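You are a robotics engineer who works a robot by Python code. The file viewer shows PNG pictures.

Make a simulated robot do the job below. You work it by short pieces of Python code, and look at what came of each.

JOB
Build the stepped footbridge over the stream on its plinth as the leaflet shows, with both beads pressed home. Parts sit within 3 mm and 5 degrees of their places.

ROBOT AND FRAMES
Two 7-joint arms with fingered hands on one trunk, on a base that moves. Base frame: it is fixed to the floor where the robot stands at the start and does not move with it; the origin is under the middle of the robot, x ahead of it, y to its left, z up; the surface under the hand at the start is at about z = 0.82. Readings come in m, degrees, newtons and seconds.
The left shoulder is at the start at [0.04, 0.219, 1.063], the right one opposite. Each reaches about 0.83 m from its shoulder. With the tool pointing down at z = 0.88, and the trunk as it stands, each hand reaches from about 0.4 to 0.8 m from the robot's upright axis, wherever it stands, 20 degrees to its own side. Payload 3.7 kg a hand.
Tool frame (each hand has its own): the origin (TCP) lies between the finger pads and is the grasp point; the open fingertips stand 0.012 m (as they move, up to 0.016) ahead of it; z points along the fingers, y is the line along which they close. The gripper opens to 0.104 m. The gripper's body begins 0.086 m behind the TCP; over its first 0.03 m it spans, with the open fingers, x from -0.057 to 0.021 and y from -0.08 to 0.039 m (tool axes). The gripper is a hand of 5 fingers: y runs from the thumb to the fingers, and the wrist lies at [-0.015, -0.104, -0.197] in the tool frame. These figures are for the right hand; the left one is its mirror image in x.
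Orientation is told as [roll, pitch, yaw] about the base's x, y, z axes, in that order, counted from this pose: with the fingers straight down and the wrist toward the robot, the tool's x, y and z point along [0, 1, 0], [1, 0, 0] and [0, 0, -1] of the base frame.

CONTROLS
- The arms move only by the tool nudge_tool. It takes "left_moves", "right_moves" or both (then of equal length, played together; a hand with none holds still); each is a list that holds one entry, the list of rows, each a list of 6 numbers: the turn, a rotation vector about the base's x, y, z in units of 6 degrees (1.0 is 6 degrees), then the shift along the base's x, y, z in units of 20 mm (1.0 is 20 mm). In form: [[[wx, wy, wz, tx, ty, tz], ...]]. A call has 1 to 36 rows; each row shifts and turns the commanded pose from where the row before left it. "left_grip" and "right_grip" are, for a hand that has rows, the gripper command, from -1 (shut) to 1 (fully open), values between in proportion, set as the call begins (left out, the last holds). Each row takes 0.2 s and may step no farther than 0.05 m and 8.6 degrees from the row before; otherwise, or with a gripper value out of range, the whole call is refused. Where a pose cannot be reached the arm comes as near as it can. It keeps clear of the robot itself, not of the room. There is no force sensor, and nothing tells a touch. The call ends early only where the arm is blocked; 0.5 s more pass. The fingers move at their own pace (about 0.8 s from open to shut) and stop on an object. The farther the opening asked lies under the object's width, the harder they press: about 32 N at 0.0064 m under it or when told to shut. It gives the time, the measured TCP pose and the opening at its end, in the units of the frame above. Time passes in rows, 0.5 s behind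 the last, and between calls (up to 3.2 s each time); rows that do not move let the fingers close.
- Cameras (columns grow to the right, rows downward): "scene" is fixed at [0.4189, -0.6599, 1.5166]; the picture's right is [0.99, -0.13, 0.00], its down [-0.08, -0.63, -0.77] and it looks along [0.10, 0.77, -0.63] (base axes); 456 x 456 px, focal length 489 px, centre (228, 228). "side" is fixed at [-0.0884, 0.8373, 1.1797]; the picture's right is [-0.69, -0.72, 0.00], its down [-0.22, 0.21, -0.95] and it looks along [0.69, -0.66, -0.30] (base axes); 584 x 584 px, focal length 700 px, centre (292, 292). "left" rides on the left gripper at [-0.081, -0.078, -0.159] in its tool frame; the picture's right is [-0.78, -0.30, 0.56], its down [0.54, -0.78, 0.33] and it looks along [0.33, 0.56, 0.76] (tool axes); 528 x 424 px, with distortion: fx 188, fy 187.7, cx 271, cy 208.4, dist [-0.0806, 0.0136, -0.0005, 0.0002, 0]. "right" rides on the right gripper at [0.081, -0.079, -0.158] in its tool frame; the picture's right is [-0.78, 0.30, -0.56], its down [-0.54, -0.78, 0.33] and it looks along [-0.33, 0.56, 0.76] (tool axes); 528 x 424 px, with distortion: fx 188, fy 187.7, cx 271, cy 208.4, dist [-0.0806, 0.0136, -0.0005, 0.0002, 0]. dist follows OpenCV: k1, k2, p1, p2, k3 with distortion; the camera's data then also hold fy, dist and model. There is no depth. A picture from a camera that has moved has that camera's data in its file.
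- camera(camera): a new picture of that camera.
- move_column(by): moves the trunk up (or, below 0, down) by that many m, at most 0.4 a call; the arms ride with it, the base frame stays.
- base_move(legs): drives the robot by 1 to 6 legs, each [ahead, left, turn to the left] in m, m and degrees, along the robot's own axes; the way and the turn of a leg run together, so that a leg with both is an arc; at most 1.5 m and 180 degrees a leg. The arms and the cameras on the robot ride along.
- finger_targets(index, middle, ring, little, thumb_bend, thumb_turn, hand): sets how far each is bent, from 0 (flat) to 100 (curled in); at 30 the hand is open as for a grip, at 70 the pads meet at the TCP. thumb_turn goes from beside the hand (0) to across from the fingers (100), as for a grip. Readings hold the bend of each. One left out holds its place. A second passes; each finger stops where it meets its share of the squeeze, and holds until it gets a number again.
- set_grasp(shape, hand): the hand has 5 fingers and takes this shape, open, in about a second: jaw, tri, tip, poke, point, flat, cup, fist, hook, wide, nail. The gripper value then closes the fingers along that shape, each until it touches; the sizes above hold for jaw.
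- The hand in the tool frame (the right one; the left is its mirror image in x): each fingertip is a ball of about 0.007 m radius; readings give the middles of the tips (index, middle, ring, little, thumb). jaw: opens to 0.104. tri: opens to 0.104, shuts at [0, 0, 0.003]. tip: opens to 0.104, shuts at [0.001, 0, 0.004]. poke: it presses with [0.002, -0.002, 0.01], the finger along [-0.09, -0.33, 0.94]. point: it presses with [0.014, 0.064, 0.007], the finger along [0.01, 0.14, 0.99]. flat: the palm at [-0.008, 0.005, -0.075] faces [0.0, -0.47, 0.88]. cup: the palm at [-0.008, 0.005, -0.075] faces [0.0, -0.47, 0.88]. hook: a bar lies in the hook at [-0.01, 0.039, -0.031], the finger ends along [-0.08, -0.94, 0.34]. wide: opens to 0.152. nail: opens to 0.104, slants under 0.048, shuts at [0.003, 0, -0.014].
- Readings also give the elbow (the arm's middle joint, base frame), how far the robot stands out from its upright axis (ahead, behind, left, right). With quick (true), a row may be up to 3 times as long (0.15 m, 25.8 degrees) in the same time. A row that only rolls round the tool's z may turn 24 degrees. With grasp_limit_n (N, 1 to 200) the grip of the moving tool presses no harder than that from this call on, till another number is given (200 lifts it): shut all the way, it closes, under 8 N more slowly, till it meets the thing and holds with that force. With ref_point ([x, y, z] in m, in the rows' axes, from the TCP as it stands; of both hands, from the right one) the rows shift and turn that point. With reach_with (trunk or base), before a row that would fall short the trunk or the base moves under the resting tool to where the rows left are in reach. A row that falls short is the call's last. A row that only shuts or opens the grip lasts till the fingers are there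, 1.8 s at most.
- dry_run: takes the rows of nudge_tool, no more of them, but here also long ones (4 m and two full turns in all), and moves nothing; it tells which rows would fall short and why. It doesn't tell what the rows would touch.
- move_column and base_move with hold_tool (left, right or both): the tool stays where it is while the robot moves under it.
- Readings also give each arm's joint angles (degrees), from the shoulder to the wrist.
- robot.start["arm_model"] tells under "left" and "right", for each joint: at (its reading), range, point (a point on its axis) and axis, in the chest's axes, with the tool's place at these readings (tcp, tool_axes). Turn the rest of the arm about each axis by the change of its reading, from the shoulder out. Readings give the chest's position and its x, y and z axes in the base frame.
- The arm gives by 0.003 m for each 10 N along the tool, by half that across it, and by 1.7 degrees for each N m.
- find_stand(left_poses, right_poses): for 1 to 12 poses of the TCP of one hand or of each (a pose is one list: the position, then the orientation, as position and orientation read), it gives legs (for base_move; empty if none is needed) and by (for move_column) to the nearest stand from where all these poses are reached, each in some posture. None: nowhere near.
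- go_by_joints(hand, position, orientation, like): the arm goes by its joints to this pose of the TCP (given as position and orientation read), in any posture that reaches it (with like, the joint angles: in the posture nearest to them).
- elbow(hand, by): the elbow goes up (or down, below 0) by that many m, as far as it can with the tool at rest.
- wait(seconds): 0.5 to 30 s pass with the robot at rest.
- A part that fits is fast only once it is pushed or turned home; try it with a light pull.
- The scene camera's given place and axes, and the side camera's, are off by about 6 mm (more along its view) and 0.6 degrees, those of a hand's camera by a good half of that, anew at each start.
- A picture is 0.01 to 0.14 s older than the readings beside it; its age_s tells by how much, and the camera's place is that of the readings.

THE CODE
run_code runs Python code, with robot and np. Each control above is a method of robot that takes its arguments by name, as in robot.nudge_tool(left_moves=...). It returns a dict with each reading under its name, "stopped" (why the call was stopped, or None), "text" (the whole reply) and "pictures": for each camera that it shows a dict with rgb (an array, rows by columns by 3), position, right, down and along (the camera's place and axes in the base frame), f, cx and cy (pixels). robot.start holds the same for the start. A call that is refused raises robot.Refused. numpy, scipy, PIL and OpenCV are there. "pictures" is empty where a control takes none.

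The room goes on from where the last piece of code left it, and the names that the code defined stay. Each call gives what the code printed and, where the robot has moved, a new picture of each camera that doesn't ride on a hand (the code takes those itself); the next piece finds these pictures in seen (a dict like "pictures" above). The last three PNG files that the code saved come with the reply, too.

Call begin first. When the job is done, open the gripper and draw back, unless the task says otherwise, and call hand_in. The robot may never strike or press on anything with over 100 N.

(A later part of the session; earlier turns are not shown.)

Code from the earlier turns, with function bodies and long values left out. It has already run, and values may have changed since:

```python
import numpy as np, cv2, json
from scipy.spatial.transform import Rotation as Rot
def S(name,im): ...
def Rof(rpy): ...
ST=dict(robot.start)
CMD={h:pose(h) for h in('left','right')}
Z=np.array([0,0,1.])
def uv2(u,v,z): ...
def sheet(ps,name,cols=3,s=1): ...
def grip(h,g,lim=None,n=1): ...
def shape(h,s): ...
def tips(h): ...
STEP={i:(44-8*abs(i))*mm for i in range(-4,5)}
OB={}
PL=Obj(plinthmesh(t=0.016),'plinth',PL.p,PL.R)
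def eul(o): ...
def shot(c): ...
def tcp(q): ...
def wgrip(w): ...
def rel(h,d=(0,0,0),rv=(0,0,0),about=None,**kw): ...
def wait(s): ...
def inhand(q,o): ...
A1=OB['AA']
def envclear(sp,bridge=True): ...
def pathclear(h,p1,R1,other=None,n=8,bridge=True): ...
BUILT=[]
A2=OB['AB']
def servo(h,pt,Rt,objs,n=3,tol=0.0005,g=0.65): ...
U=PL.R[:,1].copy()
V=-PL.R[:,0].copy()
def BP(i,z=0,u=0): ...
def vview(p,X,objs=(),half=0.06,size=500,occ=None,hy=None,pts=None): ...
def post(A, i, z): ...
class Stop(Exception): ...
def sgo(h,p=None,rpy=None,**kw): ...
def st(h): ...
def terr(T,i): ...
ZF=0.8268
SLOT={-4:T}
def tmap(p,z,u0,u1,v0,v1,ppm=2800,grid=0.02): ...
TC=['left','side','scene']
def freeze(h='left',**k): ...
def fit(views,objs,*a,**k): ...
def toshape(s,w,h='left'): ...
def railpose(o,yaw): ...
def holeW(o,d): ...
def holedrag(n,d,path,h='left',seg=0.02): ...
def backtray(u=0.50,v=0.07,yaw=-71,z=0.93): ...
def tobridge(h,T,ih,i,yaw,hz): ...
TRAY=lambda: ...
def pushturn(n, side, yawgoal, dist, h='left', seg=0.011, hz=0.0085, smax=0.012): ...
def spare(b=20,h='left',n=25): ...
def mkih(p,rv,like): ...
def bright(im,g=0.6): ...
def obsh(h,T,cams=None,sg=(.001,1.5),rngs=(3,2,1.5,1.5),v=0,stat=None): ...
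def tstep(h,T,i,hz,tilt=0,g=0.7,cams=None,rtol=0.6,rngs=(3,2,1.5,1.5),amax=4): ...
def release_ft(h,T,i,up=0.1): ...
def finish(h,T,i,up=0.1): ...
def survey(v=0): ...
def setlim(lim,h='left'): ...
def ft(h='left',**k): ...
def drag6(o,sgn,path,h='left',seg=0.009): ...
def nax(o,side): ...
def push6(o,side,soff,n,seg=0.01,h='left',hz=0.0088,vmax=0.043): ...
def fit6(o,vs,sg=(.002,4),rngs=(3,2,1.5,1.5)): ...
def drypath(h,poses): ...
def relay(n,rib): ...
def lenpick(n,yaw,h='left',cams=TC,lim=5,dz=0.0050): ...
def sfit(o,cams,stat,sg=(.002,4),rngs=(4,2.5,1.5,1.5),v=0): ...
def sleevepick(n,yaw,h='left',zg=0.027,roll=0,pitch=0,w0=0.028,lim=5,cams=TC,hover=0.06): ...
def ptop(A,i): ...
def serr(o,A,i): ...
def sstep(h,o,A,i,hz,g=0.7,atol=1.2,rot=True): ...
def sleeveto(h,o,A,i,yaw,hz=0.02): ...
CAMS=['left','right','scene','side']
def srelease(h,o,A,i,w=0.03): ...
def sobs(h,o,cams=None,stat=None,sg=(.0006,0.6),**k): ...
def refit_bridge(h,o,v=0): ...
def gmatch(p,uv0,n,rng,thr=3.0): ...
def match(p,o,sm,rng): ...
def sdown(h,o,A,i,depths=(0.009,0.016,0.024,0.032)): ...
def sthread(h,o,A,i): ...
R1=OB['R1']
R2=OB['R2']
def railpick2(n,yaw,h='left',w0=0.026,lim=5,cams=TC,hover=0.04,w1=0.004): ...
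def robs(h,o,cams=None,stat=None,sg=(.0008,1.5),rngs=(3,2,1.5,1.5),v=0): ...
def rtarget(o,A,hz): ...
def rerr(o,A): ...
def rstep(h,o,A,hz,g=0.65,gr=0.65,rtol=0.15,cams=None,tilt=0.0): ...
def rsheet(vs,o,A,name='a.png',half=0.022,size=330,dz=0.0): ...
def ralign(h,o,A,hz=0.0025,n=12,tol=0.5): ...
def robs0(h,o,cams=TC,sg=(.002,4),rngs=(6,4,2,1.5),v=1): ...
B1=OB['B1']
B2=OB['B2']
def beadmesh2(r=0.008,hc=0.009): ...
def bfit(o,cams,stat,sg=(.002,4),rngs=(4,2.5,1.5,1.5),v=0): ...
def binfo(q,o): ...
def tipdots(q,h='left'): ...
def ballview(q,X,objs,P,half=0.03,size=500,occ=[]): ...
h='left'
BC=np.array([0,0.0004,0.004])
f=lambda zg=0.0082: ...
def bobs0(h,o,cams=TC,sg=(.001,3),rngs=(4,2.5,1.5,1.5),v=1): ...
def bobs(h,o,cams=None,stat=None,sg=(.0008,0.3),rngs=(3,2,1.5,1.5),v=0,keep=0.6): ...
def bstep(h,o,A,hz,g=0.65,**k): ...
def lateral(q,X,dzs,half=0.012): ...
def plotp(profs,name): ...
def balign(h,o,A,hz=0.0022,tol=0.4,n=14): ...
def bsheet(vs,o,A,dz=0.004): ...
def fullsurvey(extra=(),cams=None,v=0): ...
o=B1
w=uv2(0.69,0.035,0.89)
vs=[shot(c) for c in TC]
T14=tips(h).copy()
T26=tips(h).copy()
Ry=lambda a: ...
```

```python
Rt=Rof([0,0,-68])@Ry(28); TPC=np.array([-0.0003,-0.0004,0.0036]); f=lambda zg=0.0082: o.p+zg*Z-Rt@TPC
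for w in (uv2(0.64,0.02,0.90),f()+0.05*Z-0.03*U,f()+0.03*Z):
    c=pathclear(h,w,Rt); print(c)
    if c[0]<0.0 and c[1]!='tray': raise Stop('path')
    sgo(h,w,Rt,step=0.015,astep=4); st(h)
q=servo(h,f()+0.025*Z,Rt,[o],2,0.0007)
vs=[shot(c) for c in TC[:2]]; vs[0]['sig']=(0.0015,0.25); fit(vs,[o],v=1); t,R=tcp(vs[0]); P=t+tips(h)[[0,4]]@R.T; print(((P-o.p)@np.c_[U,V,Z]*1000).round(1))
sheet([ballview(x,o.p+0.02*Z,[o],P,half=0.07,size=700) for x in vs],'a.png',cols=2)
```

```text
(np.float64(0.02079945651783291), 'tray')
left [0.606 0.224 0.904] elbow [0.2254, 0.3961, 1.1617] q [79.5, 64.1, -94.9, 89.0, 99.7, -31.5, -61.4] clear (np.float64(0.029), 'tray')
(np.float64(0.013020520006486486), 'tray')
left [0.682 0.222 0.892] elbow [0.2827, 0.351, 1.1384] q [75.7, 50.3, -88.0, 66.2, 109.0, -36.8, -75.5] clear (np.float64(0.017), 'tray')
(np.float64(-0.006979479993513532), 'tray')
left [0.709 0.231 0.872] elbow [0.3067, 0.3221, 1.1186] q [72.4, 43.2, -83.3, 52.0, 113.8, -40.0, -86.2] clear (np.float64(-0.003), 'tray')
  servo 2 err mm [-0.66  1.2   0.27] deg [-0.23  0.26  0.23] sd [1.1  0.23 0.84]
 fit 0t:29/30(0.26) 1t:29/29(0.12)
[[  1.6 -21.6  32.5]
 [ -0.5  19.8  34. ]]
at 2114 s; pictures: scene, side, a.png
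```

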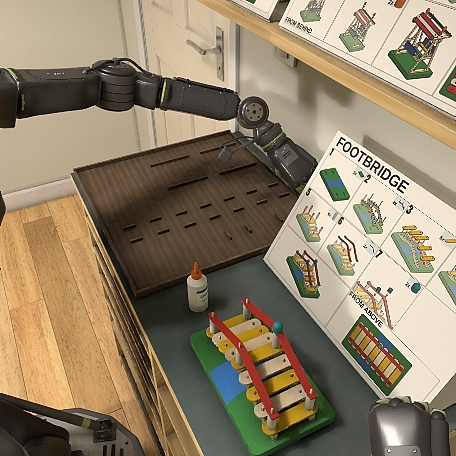

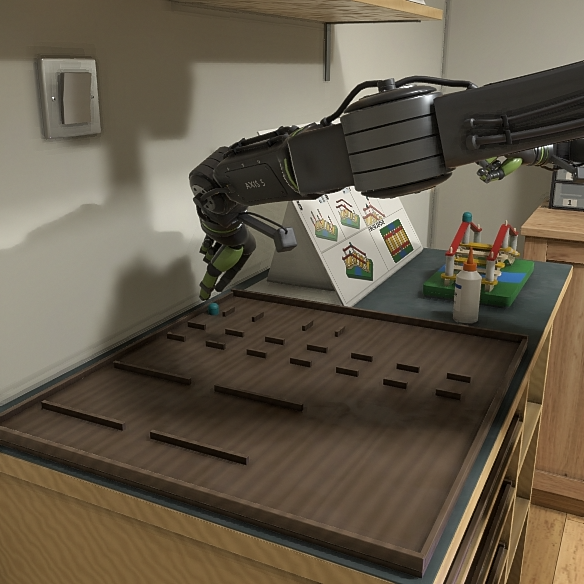

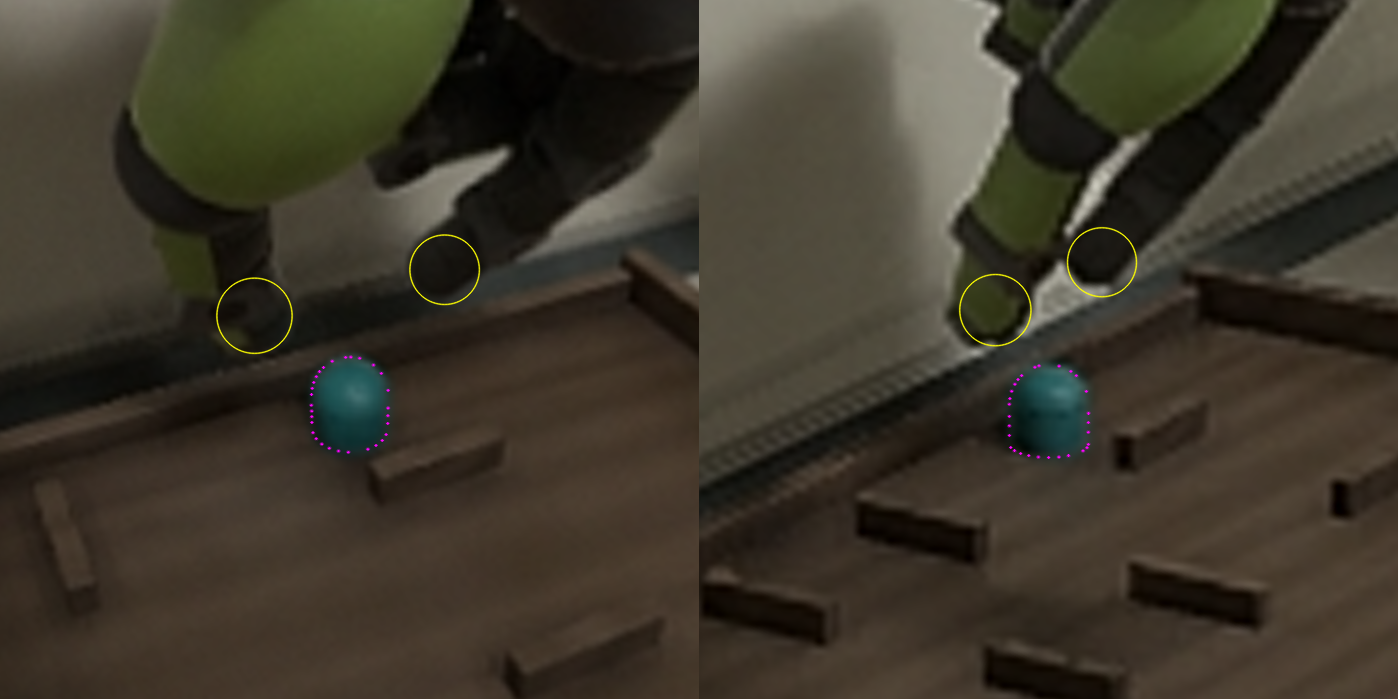

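```python
rel(h,0.001*V-0.016*Z,step=0.007,v=False); q=servo(h,f()+0.008*Z,Rt,[o],2,0.0008)
rel(h,(0,0,-0.007),step=0.004,v=False)
def look2(half=0.04):
    vs=[shot(c) for c in TC[:2]]; vs[0]['sig']=(0.0015,0.25); fit(vs,[o],v=1); t,R=tcp(vs[0]); P=t+tips(h)[[0,4]]@R.T; print(((P-o.p)@np.c_[U,V,Z]*1000).round(1),ST['left_position'],t,CMD[h][0])
    sheet([ballview(x,o.p+0.012*Z,[o],P,half=half,size=700) for x in vs],'a.png',cols=2); return vs
vs=look2()
```

```text
servo 2 err mm [-0.81 -0.08  0.42] deg [-0.23  0.2   0.17] sd [1.12 0.19 0.79]
 fit 0t:25/31(0.54) 1t:13/29(0.07)
[[  1.4 -20.2   9.3]
 [ -0.7  21.2  10.7]] [0.7026, 0.2345, 0.8392] [0.7018 0.2356 0.8398] [0.6937 0.2403 0.8359]
at 2117 s; pictures: scene, side, a.png
```

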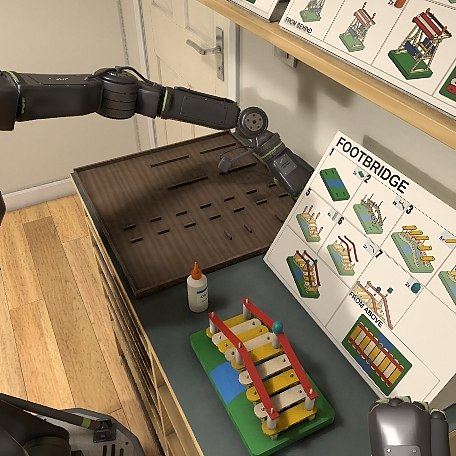

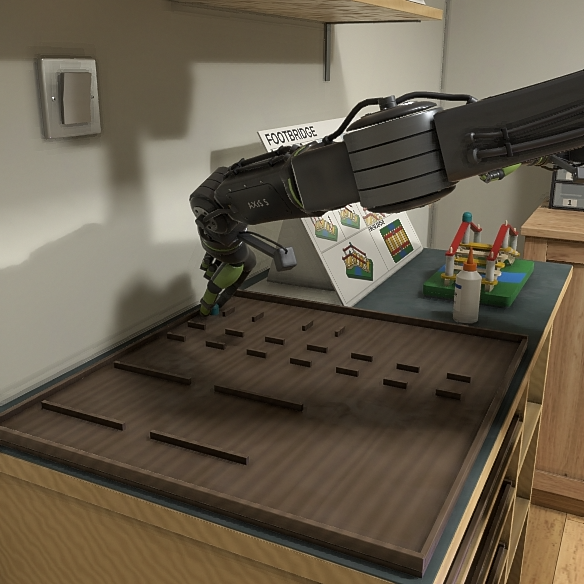

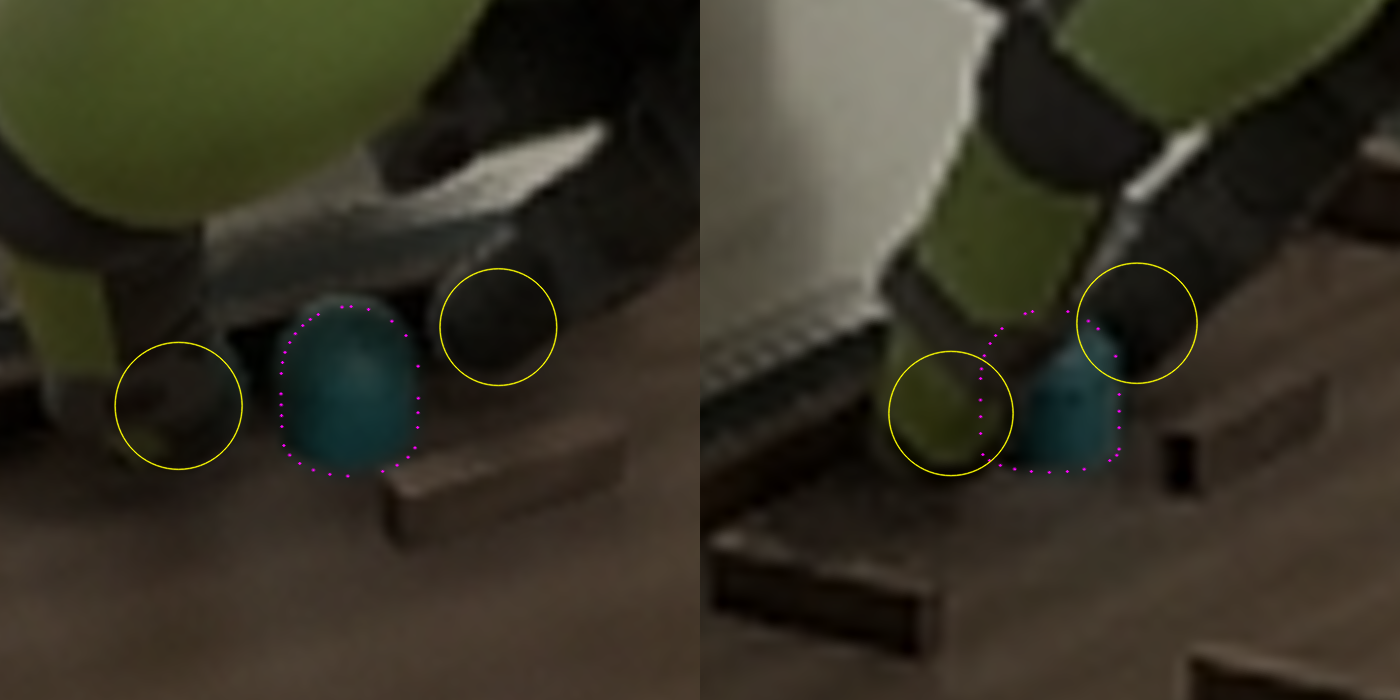

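```python
rel(h,-0.0003*V-0.0015*Z,v=False); vs=look2()
grip(h,wgrip(0.008),lim=5); wait(1.5); print('w',ST[h+'_gripper_width'],(tips(h)[[0,4]]*1000).round(1).tolist())
vs=bfit(o,TC[:2],[],sg=(.001,0.5),v=1); o.ih=inhand(vs[0],o); print(*binfo(vs[0],o))
t,R=tcp(vs[0]); P=t+tips(h)[[0,4]]@R.T; print(((P-o.p)@np.c_[U,V,Z]*1000).round(1))
sheet([ballview(x,o.p+0.012*Z,[o],P,half=0.04,size=700) for x in vs],'b.png',cols=2)
```

```text
fit 0t:25/31(0.30) 1t:14/29(0.09)
[[  2.  -20.    8.3]
 [ -0.1  21.3   9.7]] [0.7029, 0.2347, 0.8387] [0.7023 0.2359 0.8388] [0.6938 0.24   0.8344]
w 0.0109 [[-0.6, 11.8, 4.3], [0.2, -13.4, 2.9]]
 fit 0t:25/31(0.30) 1t:11/29(0.16)
centre [-1.  -1.   3.8] axis deg [27.1 -0. ]
[[  1.2 -12.7   8.3]
 [  0.1  12.4   9.9]]
at 2121 s; pictures: scene, side, a.png, b.png
```

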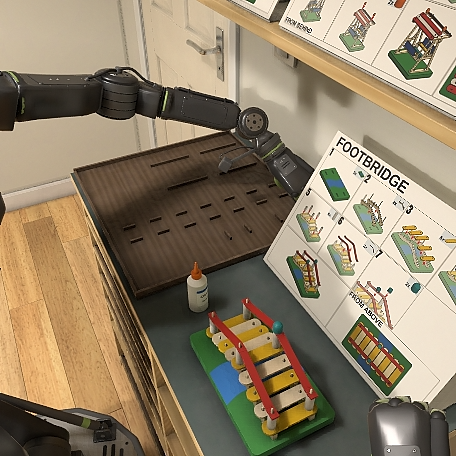

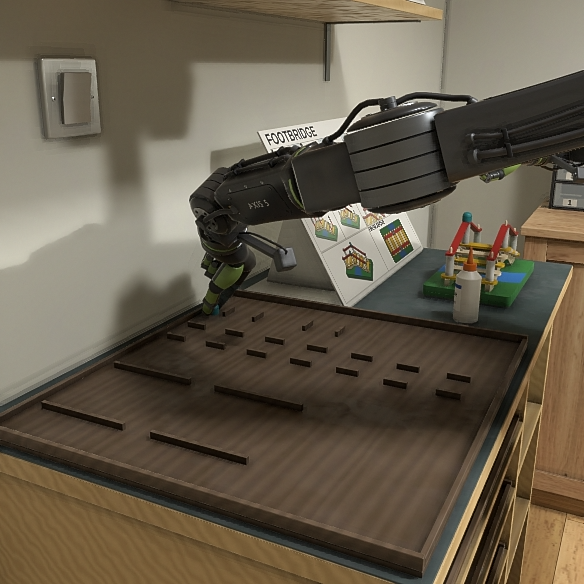

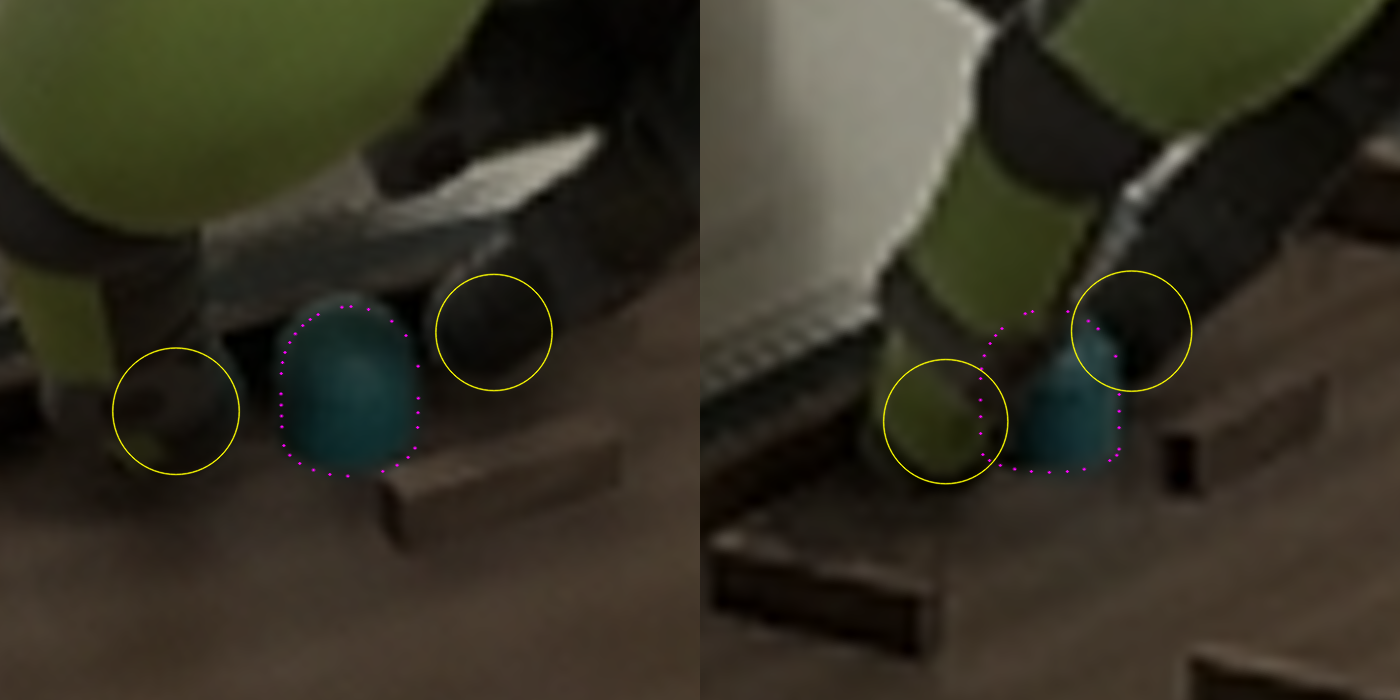

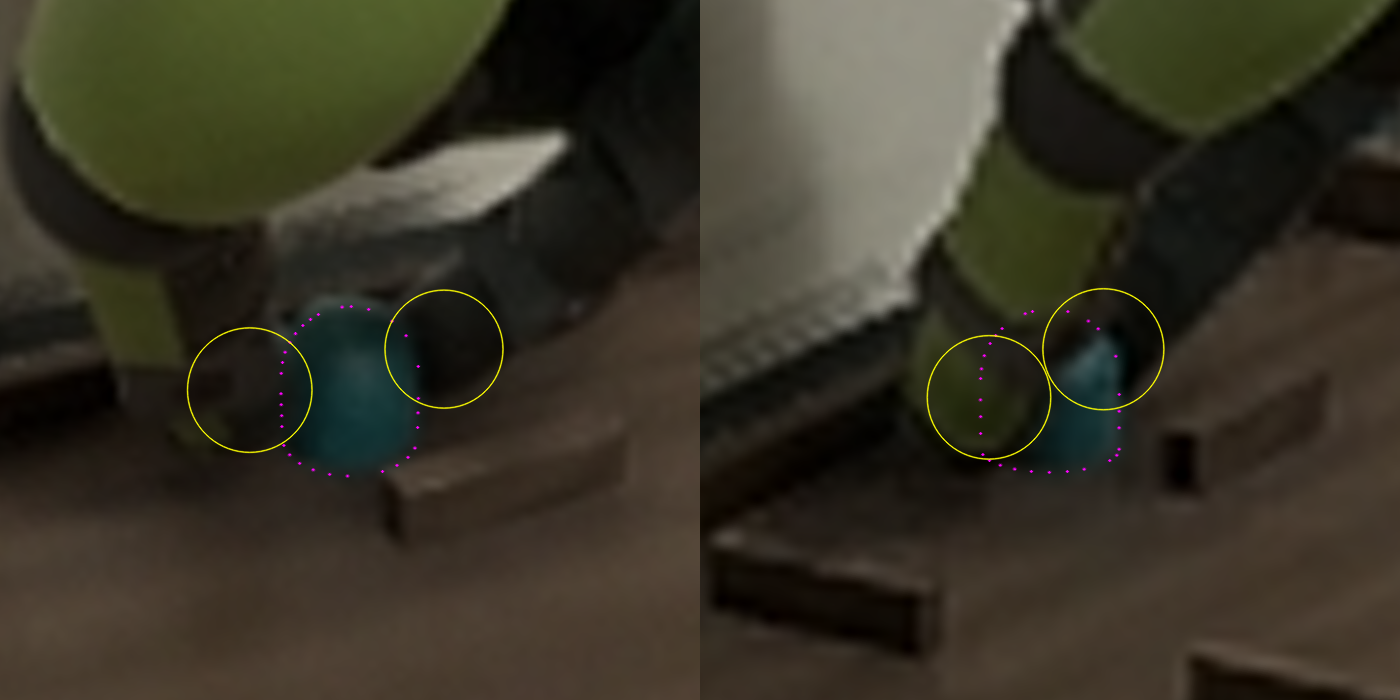

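```python
rel(h,-0.002*U+0.007*Z,step=0.004,v=False); freeze(); rel(h,0.011*Z,step=0.005,v=False)
vs=bobs0(h,o,cams=TC[:2],sg=(.001,1)); print(*binfo(vs[0],o),'w',ST[h+'_gripper_width'],(tips(h)[[0,4]]*1000).round(1).tolist(),(o.p[2]-ZF)*1000)
t,R=tcp(vs[0]); P=t+tips(h)[[0,4]]@R.T
sheet([ballview(x,o.p+0.008*Z,[o],P,half=0.04,size=600) for x in vs],'b.png',cols=2)
sheet([tmap(x,ZF+0.008,0.45,0.77,-0.11,0.15,ppm=2400,grid=0.02) for x in (vs[0],vs[1],shot('scene'))],'a.png',cols=3)
```

```text
fit 0t:27/31(0.13) 1t:11/28(0.06)
centre [-0.8 -0.3  4. ] axis deg [27.1 -0.1] w 0.011 [[-0.6, 11.8, 4.3], [0.2, -13.4, 2.9]] 16.92273687425294
at 2123 s; pictures: scene, side, b.png, a.png
```

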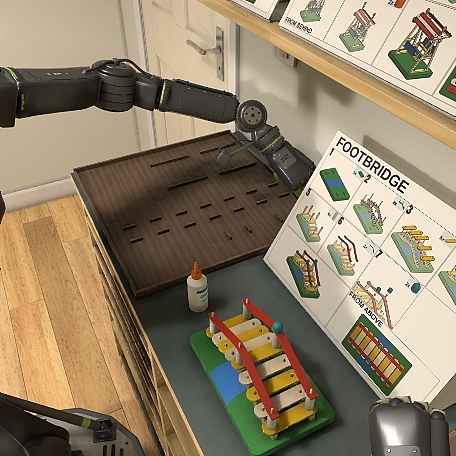

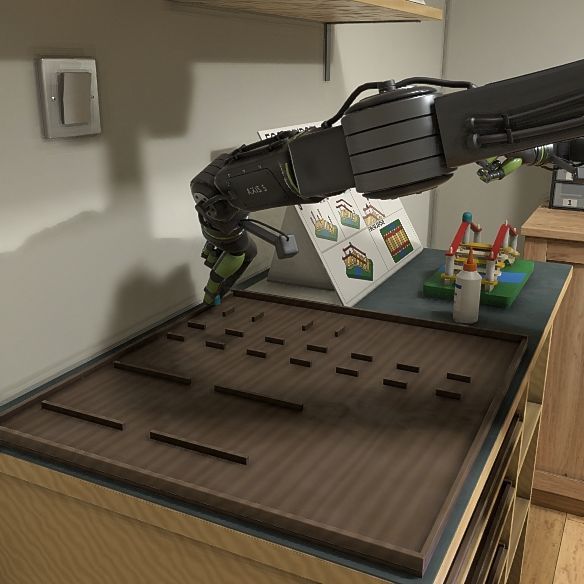

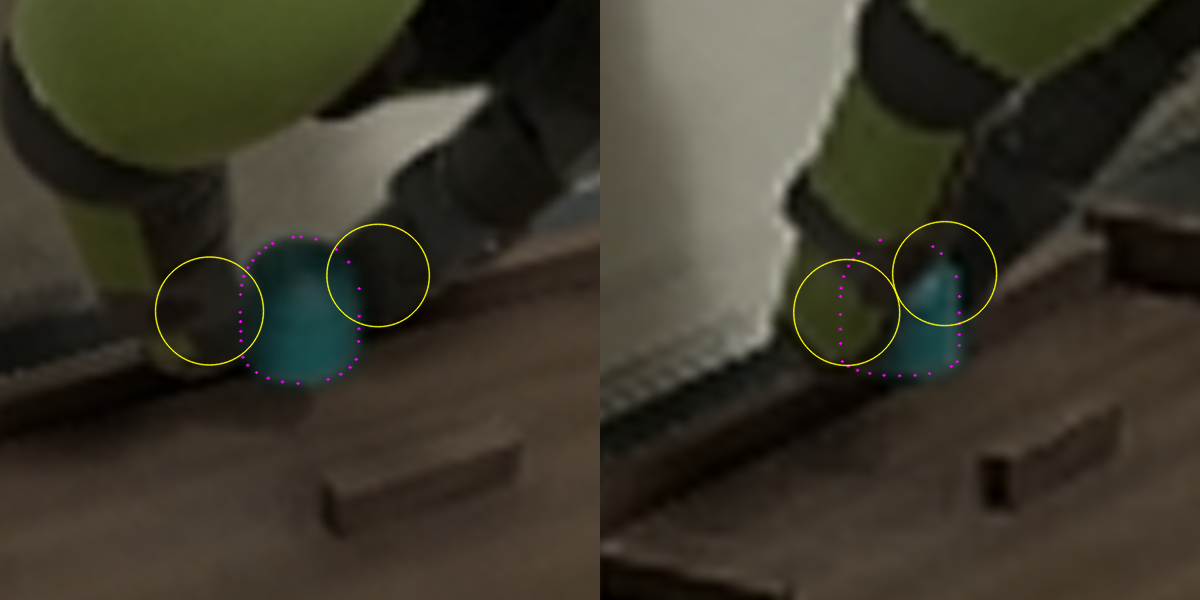

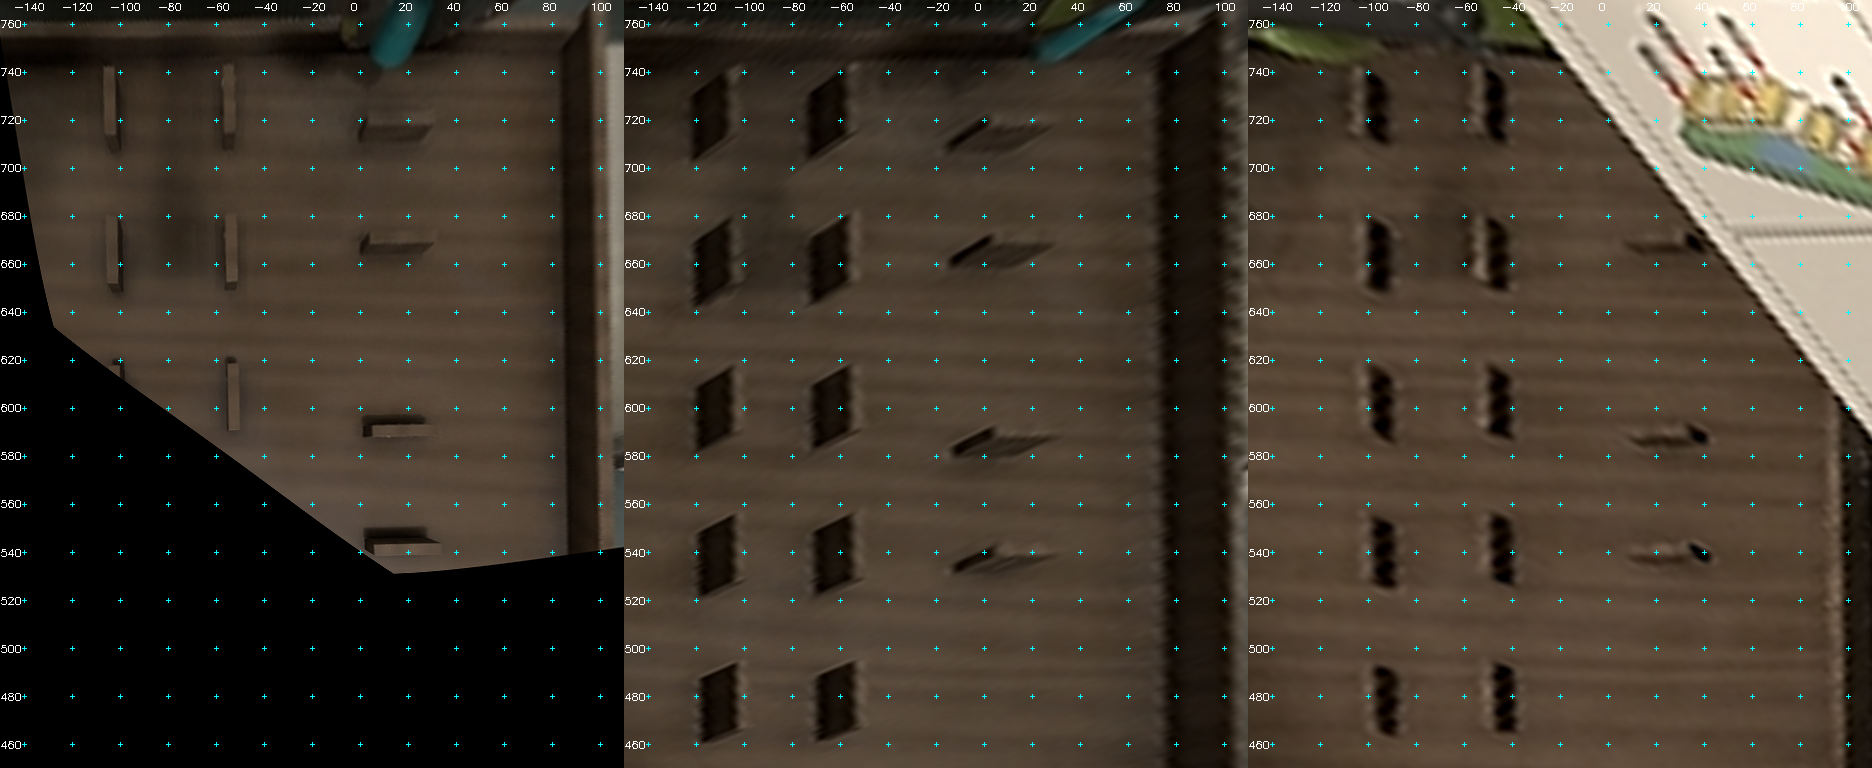

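```python
tgt=uv2(0.63,0.014,ZF); d=tgt-o.p; d[2]=0.003
rel(h,d,step=0.012,v=False); vs=bobs0(h,o,cams=TC,sg=(.001,1)); print(*binfo(vs[0],o),(o.p[2]-ZF)*1000,o.p@U,o.p@V)
rel(h,(0,0,ZF+0.004-o.p[2]),step=0.005,v=False); vs=bobs0(h,o,cams=TC,sg=(.001,1)); print(*binfo(vs[0],o),(o.p[2]-ZF)*1000)
rel(h,(0,0,ZF-0.0008-o.p[2]),step=0.003,v=False); vs=bobs0(h,o,cams=TC,sg=(.001,1)); print(*binfo(vs[0],o),(o.p[2]-ZF)*1000)
t,R=tcp(vs[0]); P=t+tips(h)[[0,4]]@R.T
sheet([ballview(x,o.p+0.008*Z,[o],P,half=0.03,size=600) for x in vs],'b.png',cols=3)
```

```text
fit 0t:26/31(0.18) 1t:10/31(0.10)
centre [-0.7  0.2  5. ] axis deg [27.2  0. ] 19.93517289988034 0.629880774198324 0.013827594165772486
 fit 0t:22/31(0.26) 1t:10/32(0.25)
centre [-0.3  0.5  5.7] axis deg [27.2  0.1] 2.8409500007220423
 fit 0t:24/31(0.17) 1t:8/32(0.16)
centre [-0.3  0.7  5.9] axis deg [27.2  0.2] -0.36826103913978336
at 2128 s; pictures: scene, side, b.png
```

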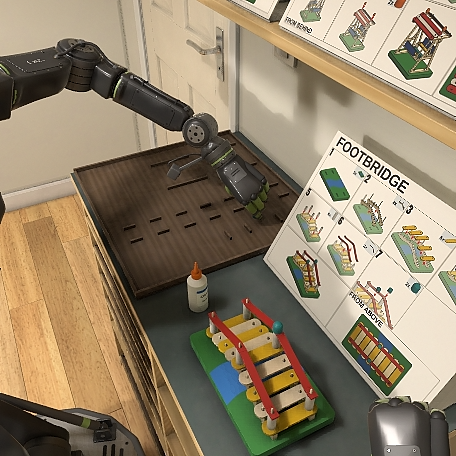

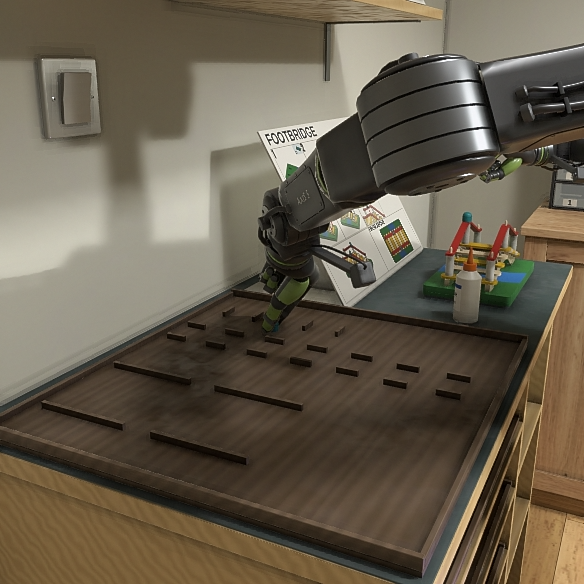

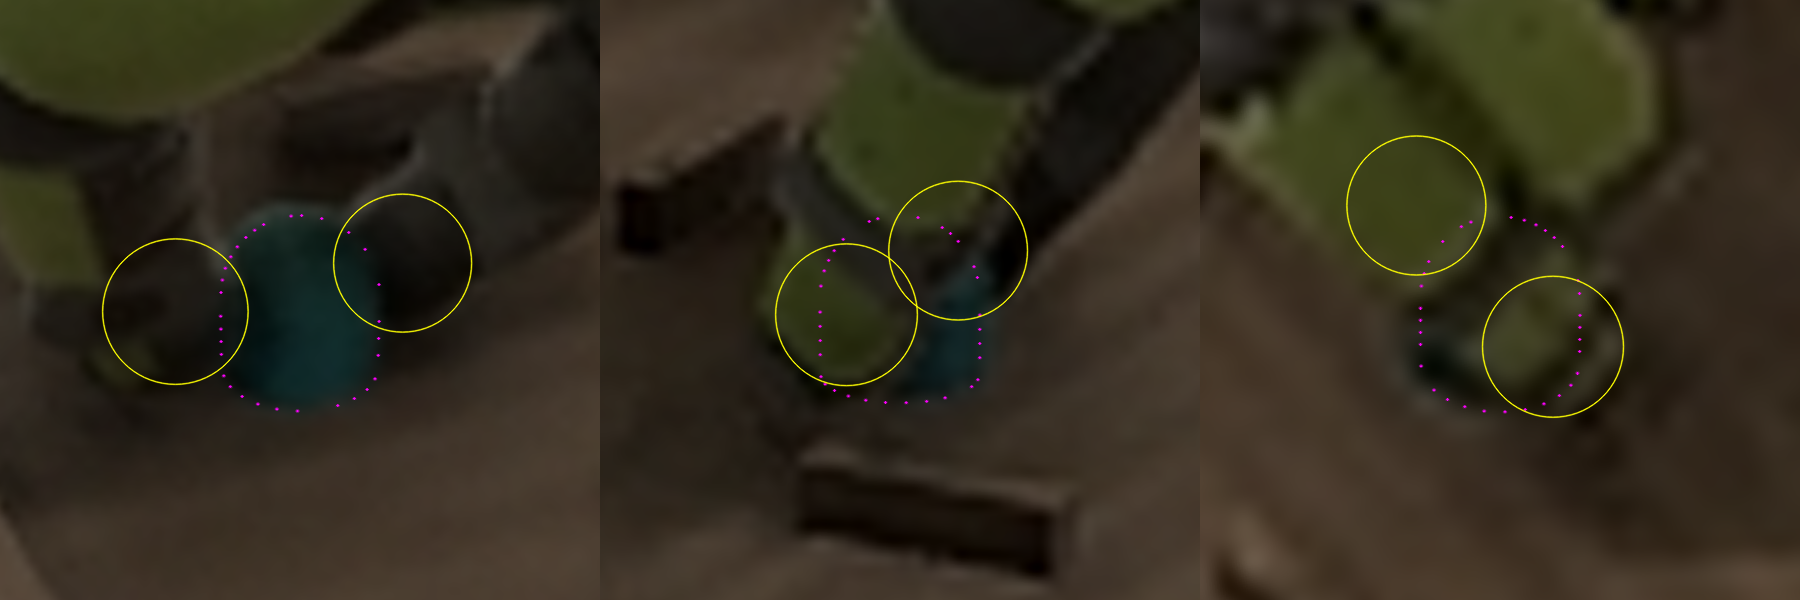

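```python
print(ST['left_position'],CMD[h][0])
dz=0.8385-ST['left_position'][2]
if dz<-0.0004: rel(h,(0,0,dz),v=False); print(ST['left_position'])
grip(h,wgrip(0.028),lim=200); wait(0.5); rel(h,0.035*Z,step=0.008,v=False)
o.p[2]=ZF; o.R=np.eye(3)
sgo(h,uv2(0.61,0.03,0.90),(0,0,-20),astep=4); sgo(h,uv2(0.625,0.03,0.89),(0,0,19),astep=4); st(h)
shape(h,'jaw'); toshape('tri',0.028,h)
vs=[shot(c) for c in TC]; fit(vs,[o],{o:[.002,.002,.00001,.001,.001,.001]},v=1,rngs=(5,3,2,1.5)); print(o.p@U,o.p@V)
sheet([vview(x,o.p+0.008*Z,[o],half=0.04,size=600,occ=[]) for x in vs],'b.png',cols=3)
```

```text
[0.59, 0.2185, 0.8393] [0.5824 0.2237 0.8359]
[0.5901, 0.219, 0.8391]
left [0.588 0.228 0.893] elbow [0.2505, 0.3823, 1.157] q [79.5, 58.8, -93.9, 98.4, 47.0, -62.5, 71.9] clear (np.float64(0.013), 'tray')
 fit 0t:29/30(0.13) 1t:32/32(0.18) 2t:33/33(0.23)
0.6297067373177311 0.013732656784239405
at 2142 s; pictures: scene, side, b.png
```

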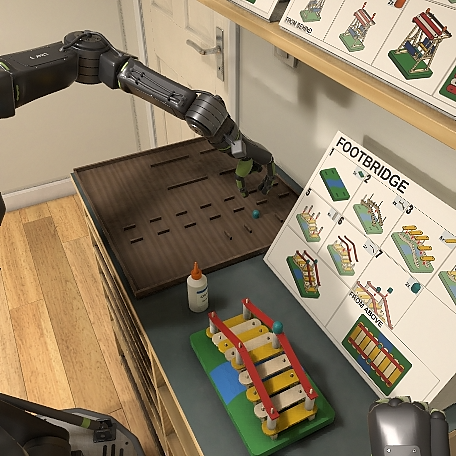

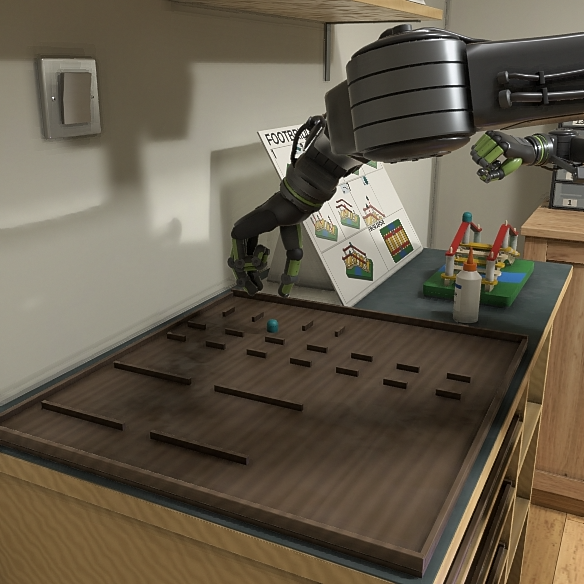

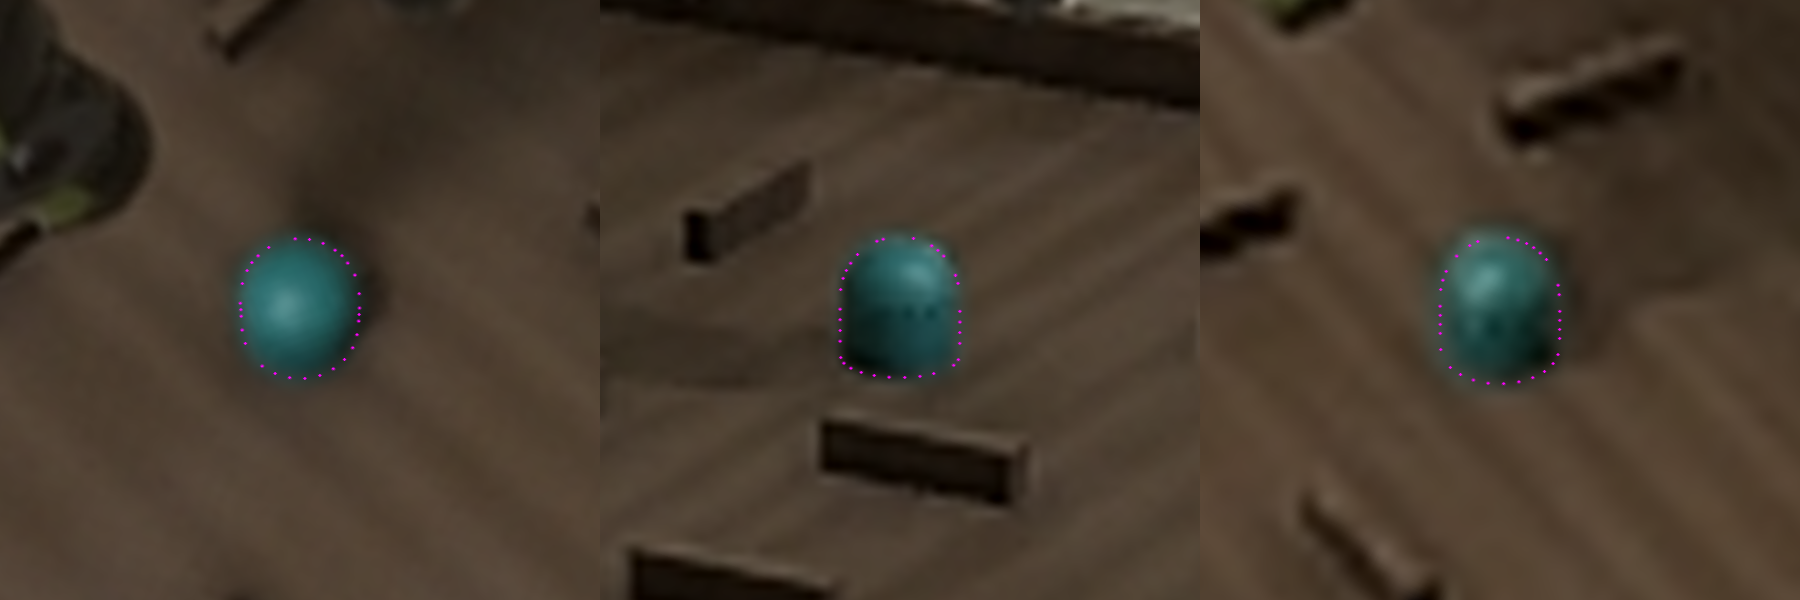

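```python
Rt=Rof([0,0,19]); f=lambda zg=0.008: o.p+zg*Z-Rt@BC
print(pathclear(h,f()+0.022*Z,Rt)); sgo(h,f()+0.022*Z,Rt,step=0.012)
q=servo(h,f()+0.022*Z,Rt,[o],2,0.0007); rel(h,(0,0,-0.017),step=0.007,v=False); q=servo(h,f()+0.004*Z,Rt,[o],3,0.0006)
print(ST['left_position'])
rel(h,(0,0,0.8386-ST['left_position'][2]),v=False); print(ST['left_position'],CMD[h][0])
vs=[shot(c) for c in TC]; vs[0]['sig']=(0.0015,0.25); fit(vs,[o],v=1); P=tipdots(vs[0]); print(((P-o.p)@np.c_[U,V,Z]*1000).round(1)); print(*binfo(vs[0],o))
sheet([ballview(x,o.p+0.01*Z,[o],P,half=0.04,size=600) for x in vs],'a.png',cols=3)
```

```text
(np.float64(-0.019199828477272946), 'tray')
  servo 2 err mm [-1.31  0.42 -0.33] deg [ 0.01 -0.07  0.08] sd [0.41 0.76 1.26]
  servo 3 err mm [ 0.26 -0.01 -0.51] deg [0.02 0.   0.05] sd [0.46 0.8  1.22]
[0.5895, 0.2193, 0.8422]
[0.5897, 0.222, 0.8393] [0.583  0.2247 0.8354]
 fit 0t:20/32(0.50) 1t:31/32(0.27) 2t:24/33(0.48)
[[ 20.9  -8.6   8.1]
 [ 20.5   9.6   9. ]
 [-21.8   1.2  10.1]]
centre [-0.8  0.4  4.4] axis deg [-0.  -0.1]
at 2148 s; pictures: scene, side, a.png
```

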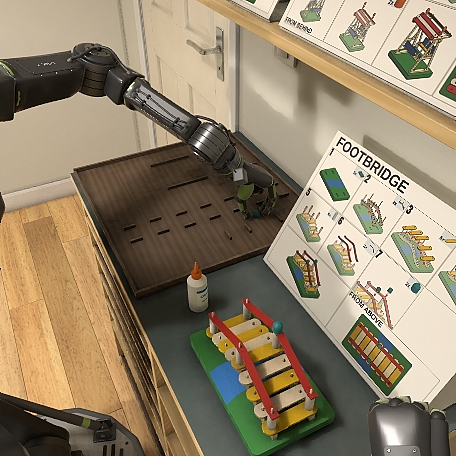

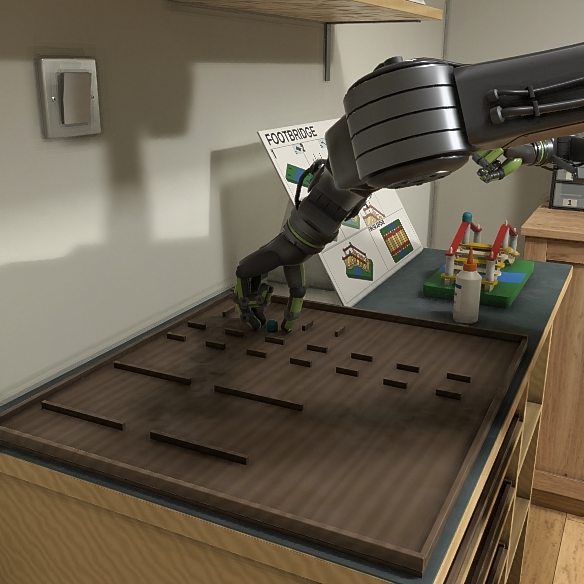

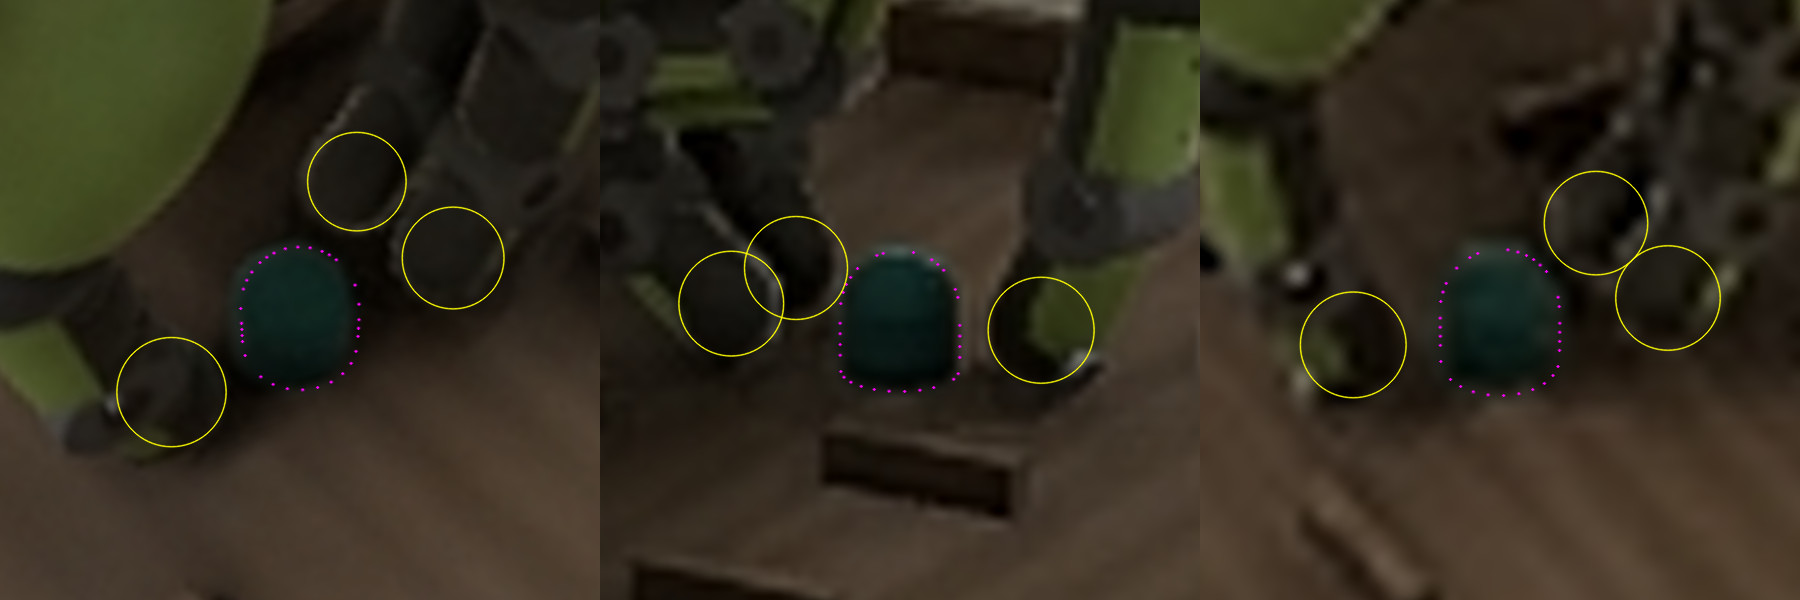

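```python
grip(h,wgrip(0.006),lim=5); wait(1.5); print('w',ST[h+'_gripper_width'],(tips(h)[[0,1,4]]*1000).round(1).tolist())
vs=bfit(o,TC,[],sg=(.001,0.3),v=1); o.ih=inhand(vs[0],o); print(*binfo(vs[0],o))
rel(h,(0,0,0.014),step=0.005,v=False); freeze(); rel(h,(0,0,0.03),step=0.01,v=False)
vs=bobs0(h,o,sg=(.001,0.3)); print(*binfo(vs[0],o),'w',ST[h+'_gripper_width'],(tips(h)[[0,1,4]]*1000).round(1).tolist(),(o.p[2]-ZF)*1000)
sheet([ballview(x,o.p+0.01*Z,[o],tipdots(vs[0]),half=0.03,size=600) for x in vs],'a.png',cols=3)
```

```text
w 0.0091 [[-8.7, 13.0, 3.7], [7.7, 9.4, 3.8], [-0.3, -11.9, 2.6]]
 fit 0t:18/32(0.37) 1t:21/32(0.39) 2t:28/33(0.70)
centre [-1.6  0.6  4.9] axis deg [-0. -0.]
 fit 0t:20/32(0.15) 1t:19/31(1.01) 2t:30/33(0.30)
centre [-2.2  1.   4. ] axis deg [-0. -0.] w 0.0116 [[-9.2, 13.7, 4.6], [8.2, 7.4, 3.0], [-0.9, -10.3, 2.3]] 43.10779974812151
at 2153 s; pictures: scene, side, a.png
```

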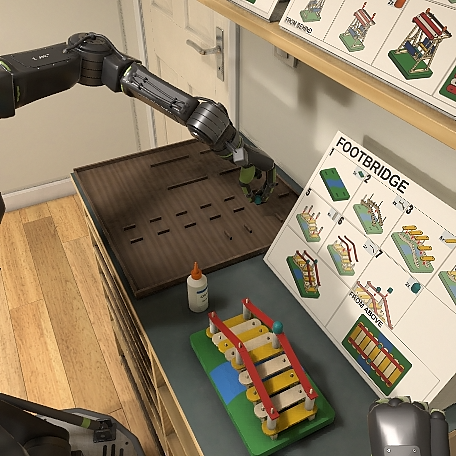

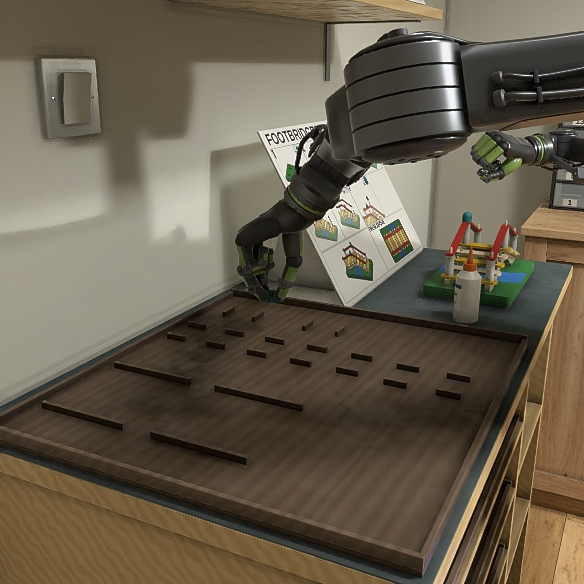

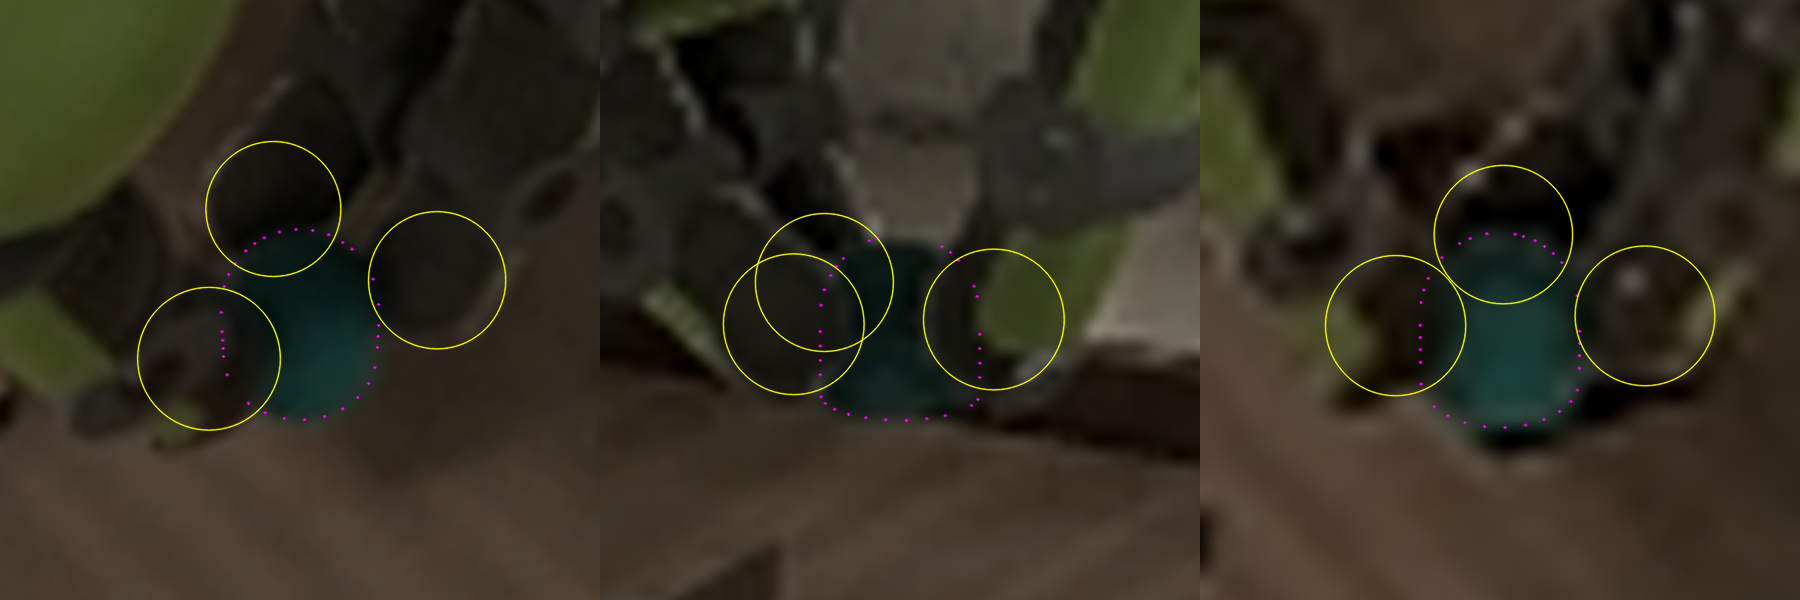

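```python
def handview(q,half=0.025,size=450):
    t,R=tcp(q); return vview(q,t+R@np.array([0,0,0.005]),[],half=half,size=size,occ=[])
rel(h,(0,0,-0.02),step=0.01,v=False)
ims=[]
for k in range(3):
    q=shot('left'); ims.append(np.clip(handview(q).astype(float)*2.2,0,255).astype(np.uint8)); print(ST[h+'_gripper_width'],(tips(h)[[0,1,4]]*1000).round(1).tolist())
    if k<2: wait(4)
vs=bobs0(h,o,sg=(.001,0.3)); print(*binfo(vs[0],o))
ims+=[np.clip(vview(x,o.p+0.008*Z,[o],half=0.025,size=450,occ=[]).astype(float)*2.2,0,255).astype(np.uint8) for x in vs]
sheet(ims,'a.png',cols=3)
```

```text
0.0116 [[-9.2, 13.7, 4.6], [8.2, 7.4, 3.0], [-0.9, -10.3, 2.3]]
0.0116 [[-9.2, 13.7, 4.6], [8.2, 7.4, 3.0], [-0.9, -10.3, 2.3]]
0.0116 [[-9.2, 13.7, 4.6], [8.2, 7.4, 3.0], [-0.9, -10.3, 2.3]]
 fit 0t:23/32(0.18) 1t:14/31(0.47) 2t:25/34(0.23)
centre [-2.4  0.9  3.7] axis deg [-0. -0.]
at 2162 s; pictures: scene, side, a.png
```

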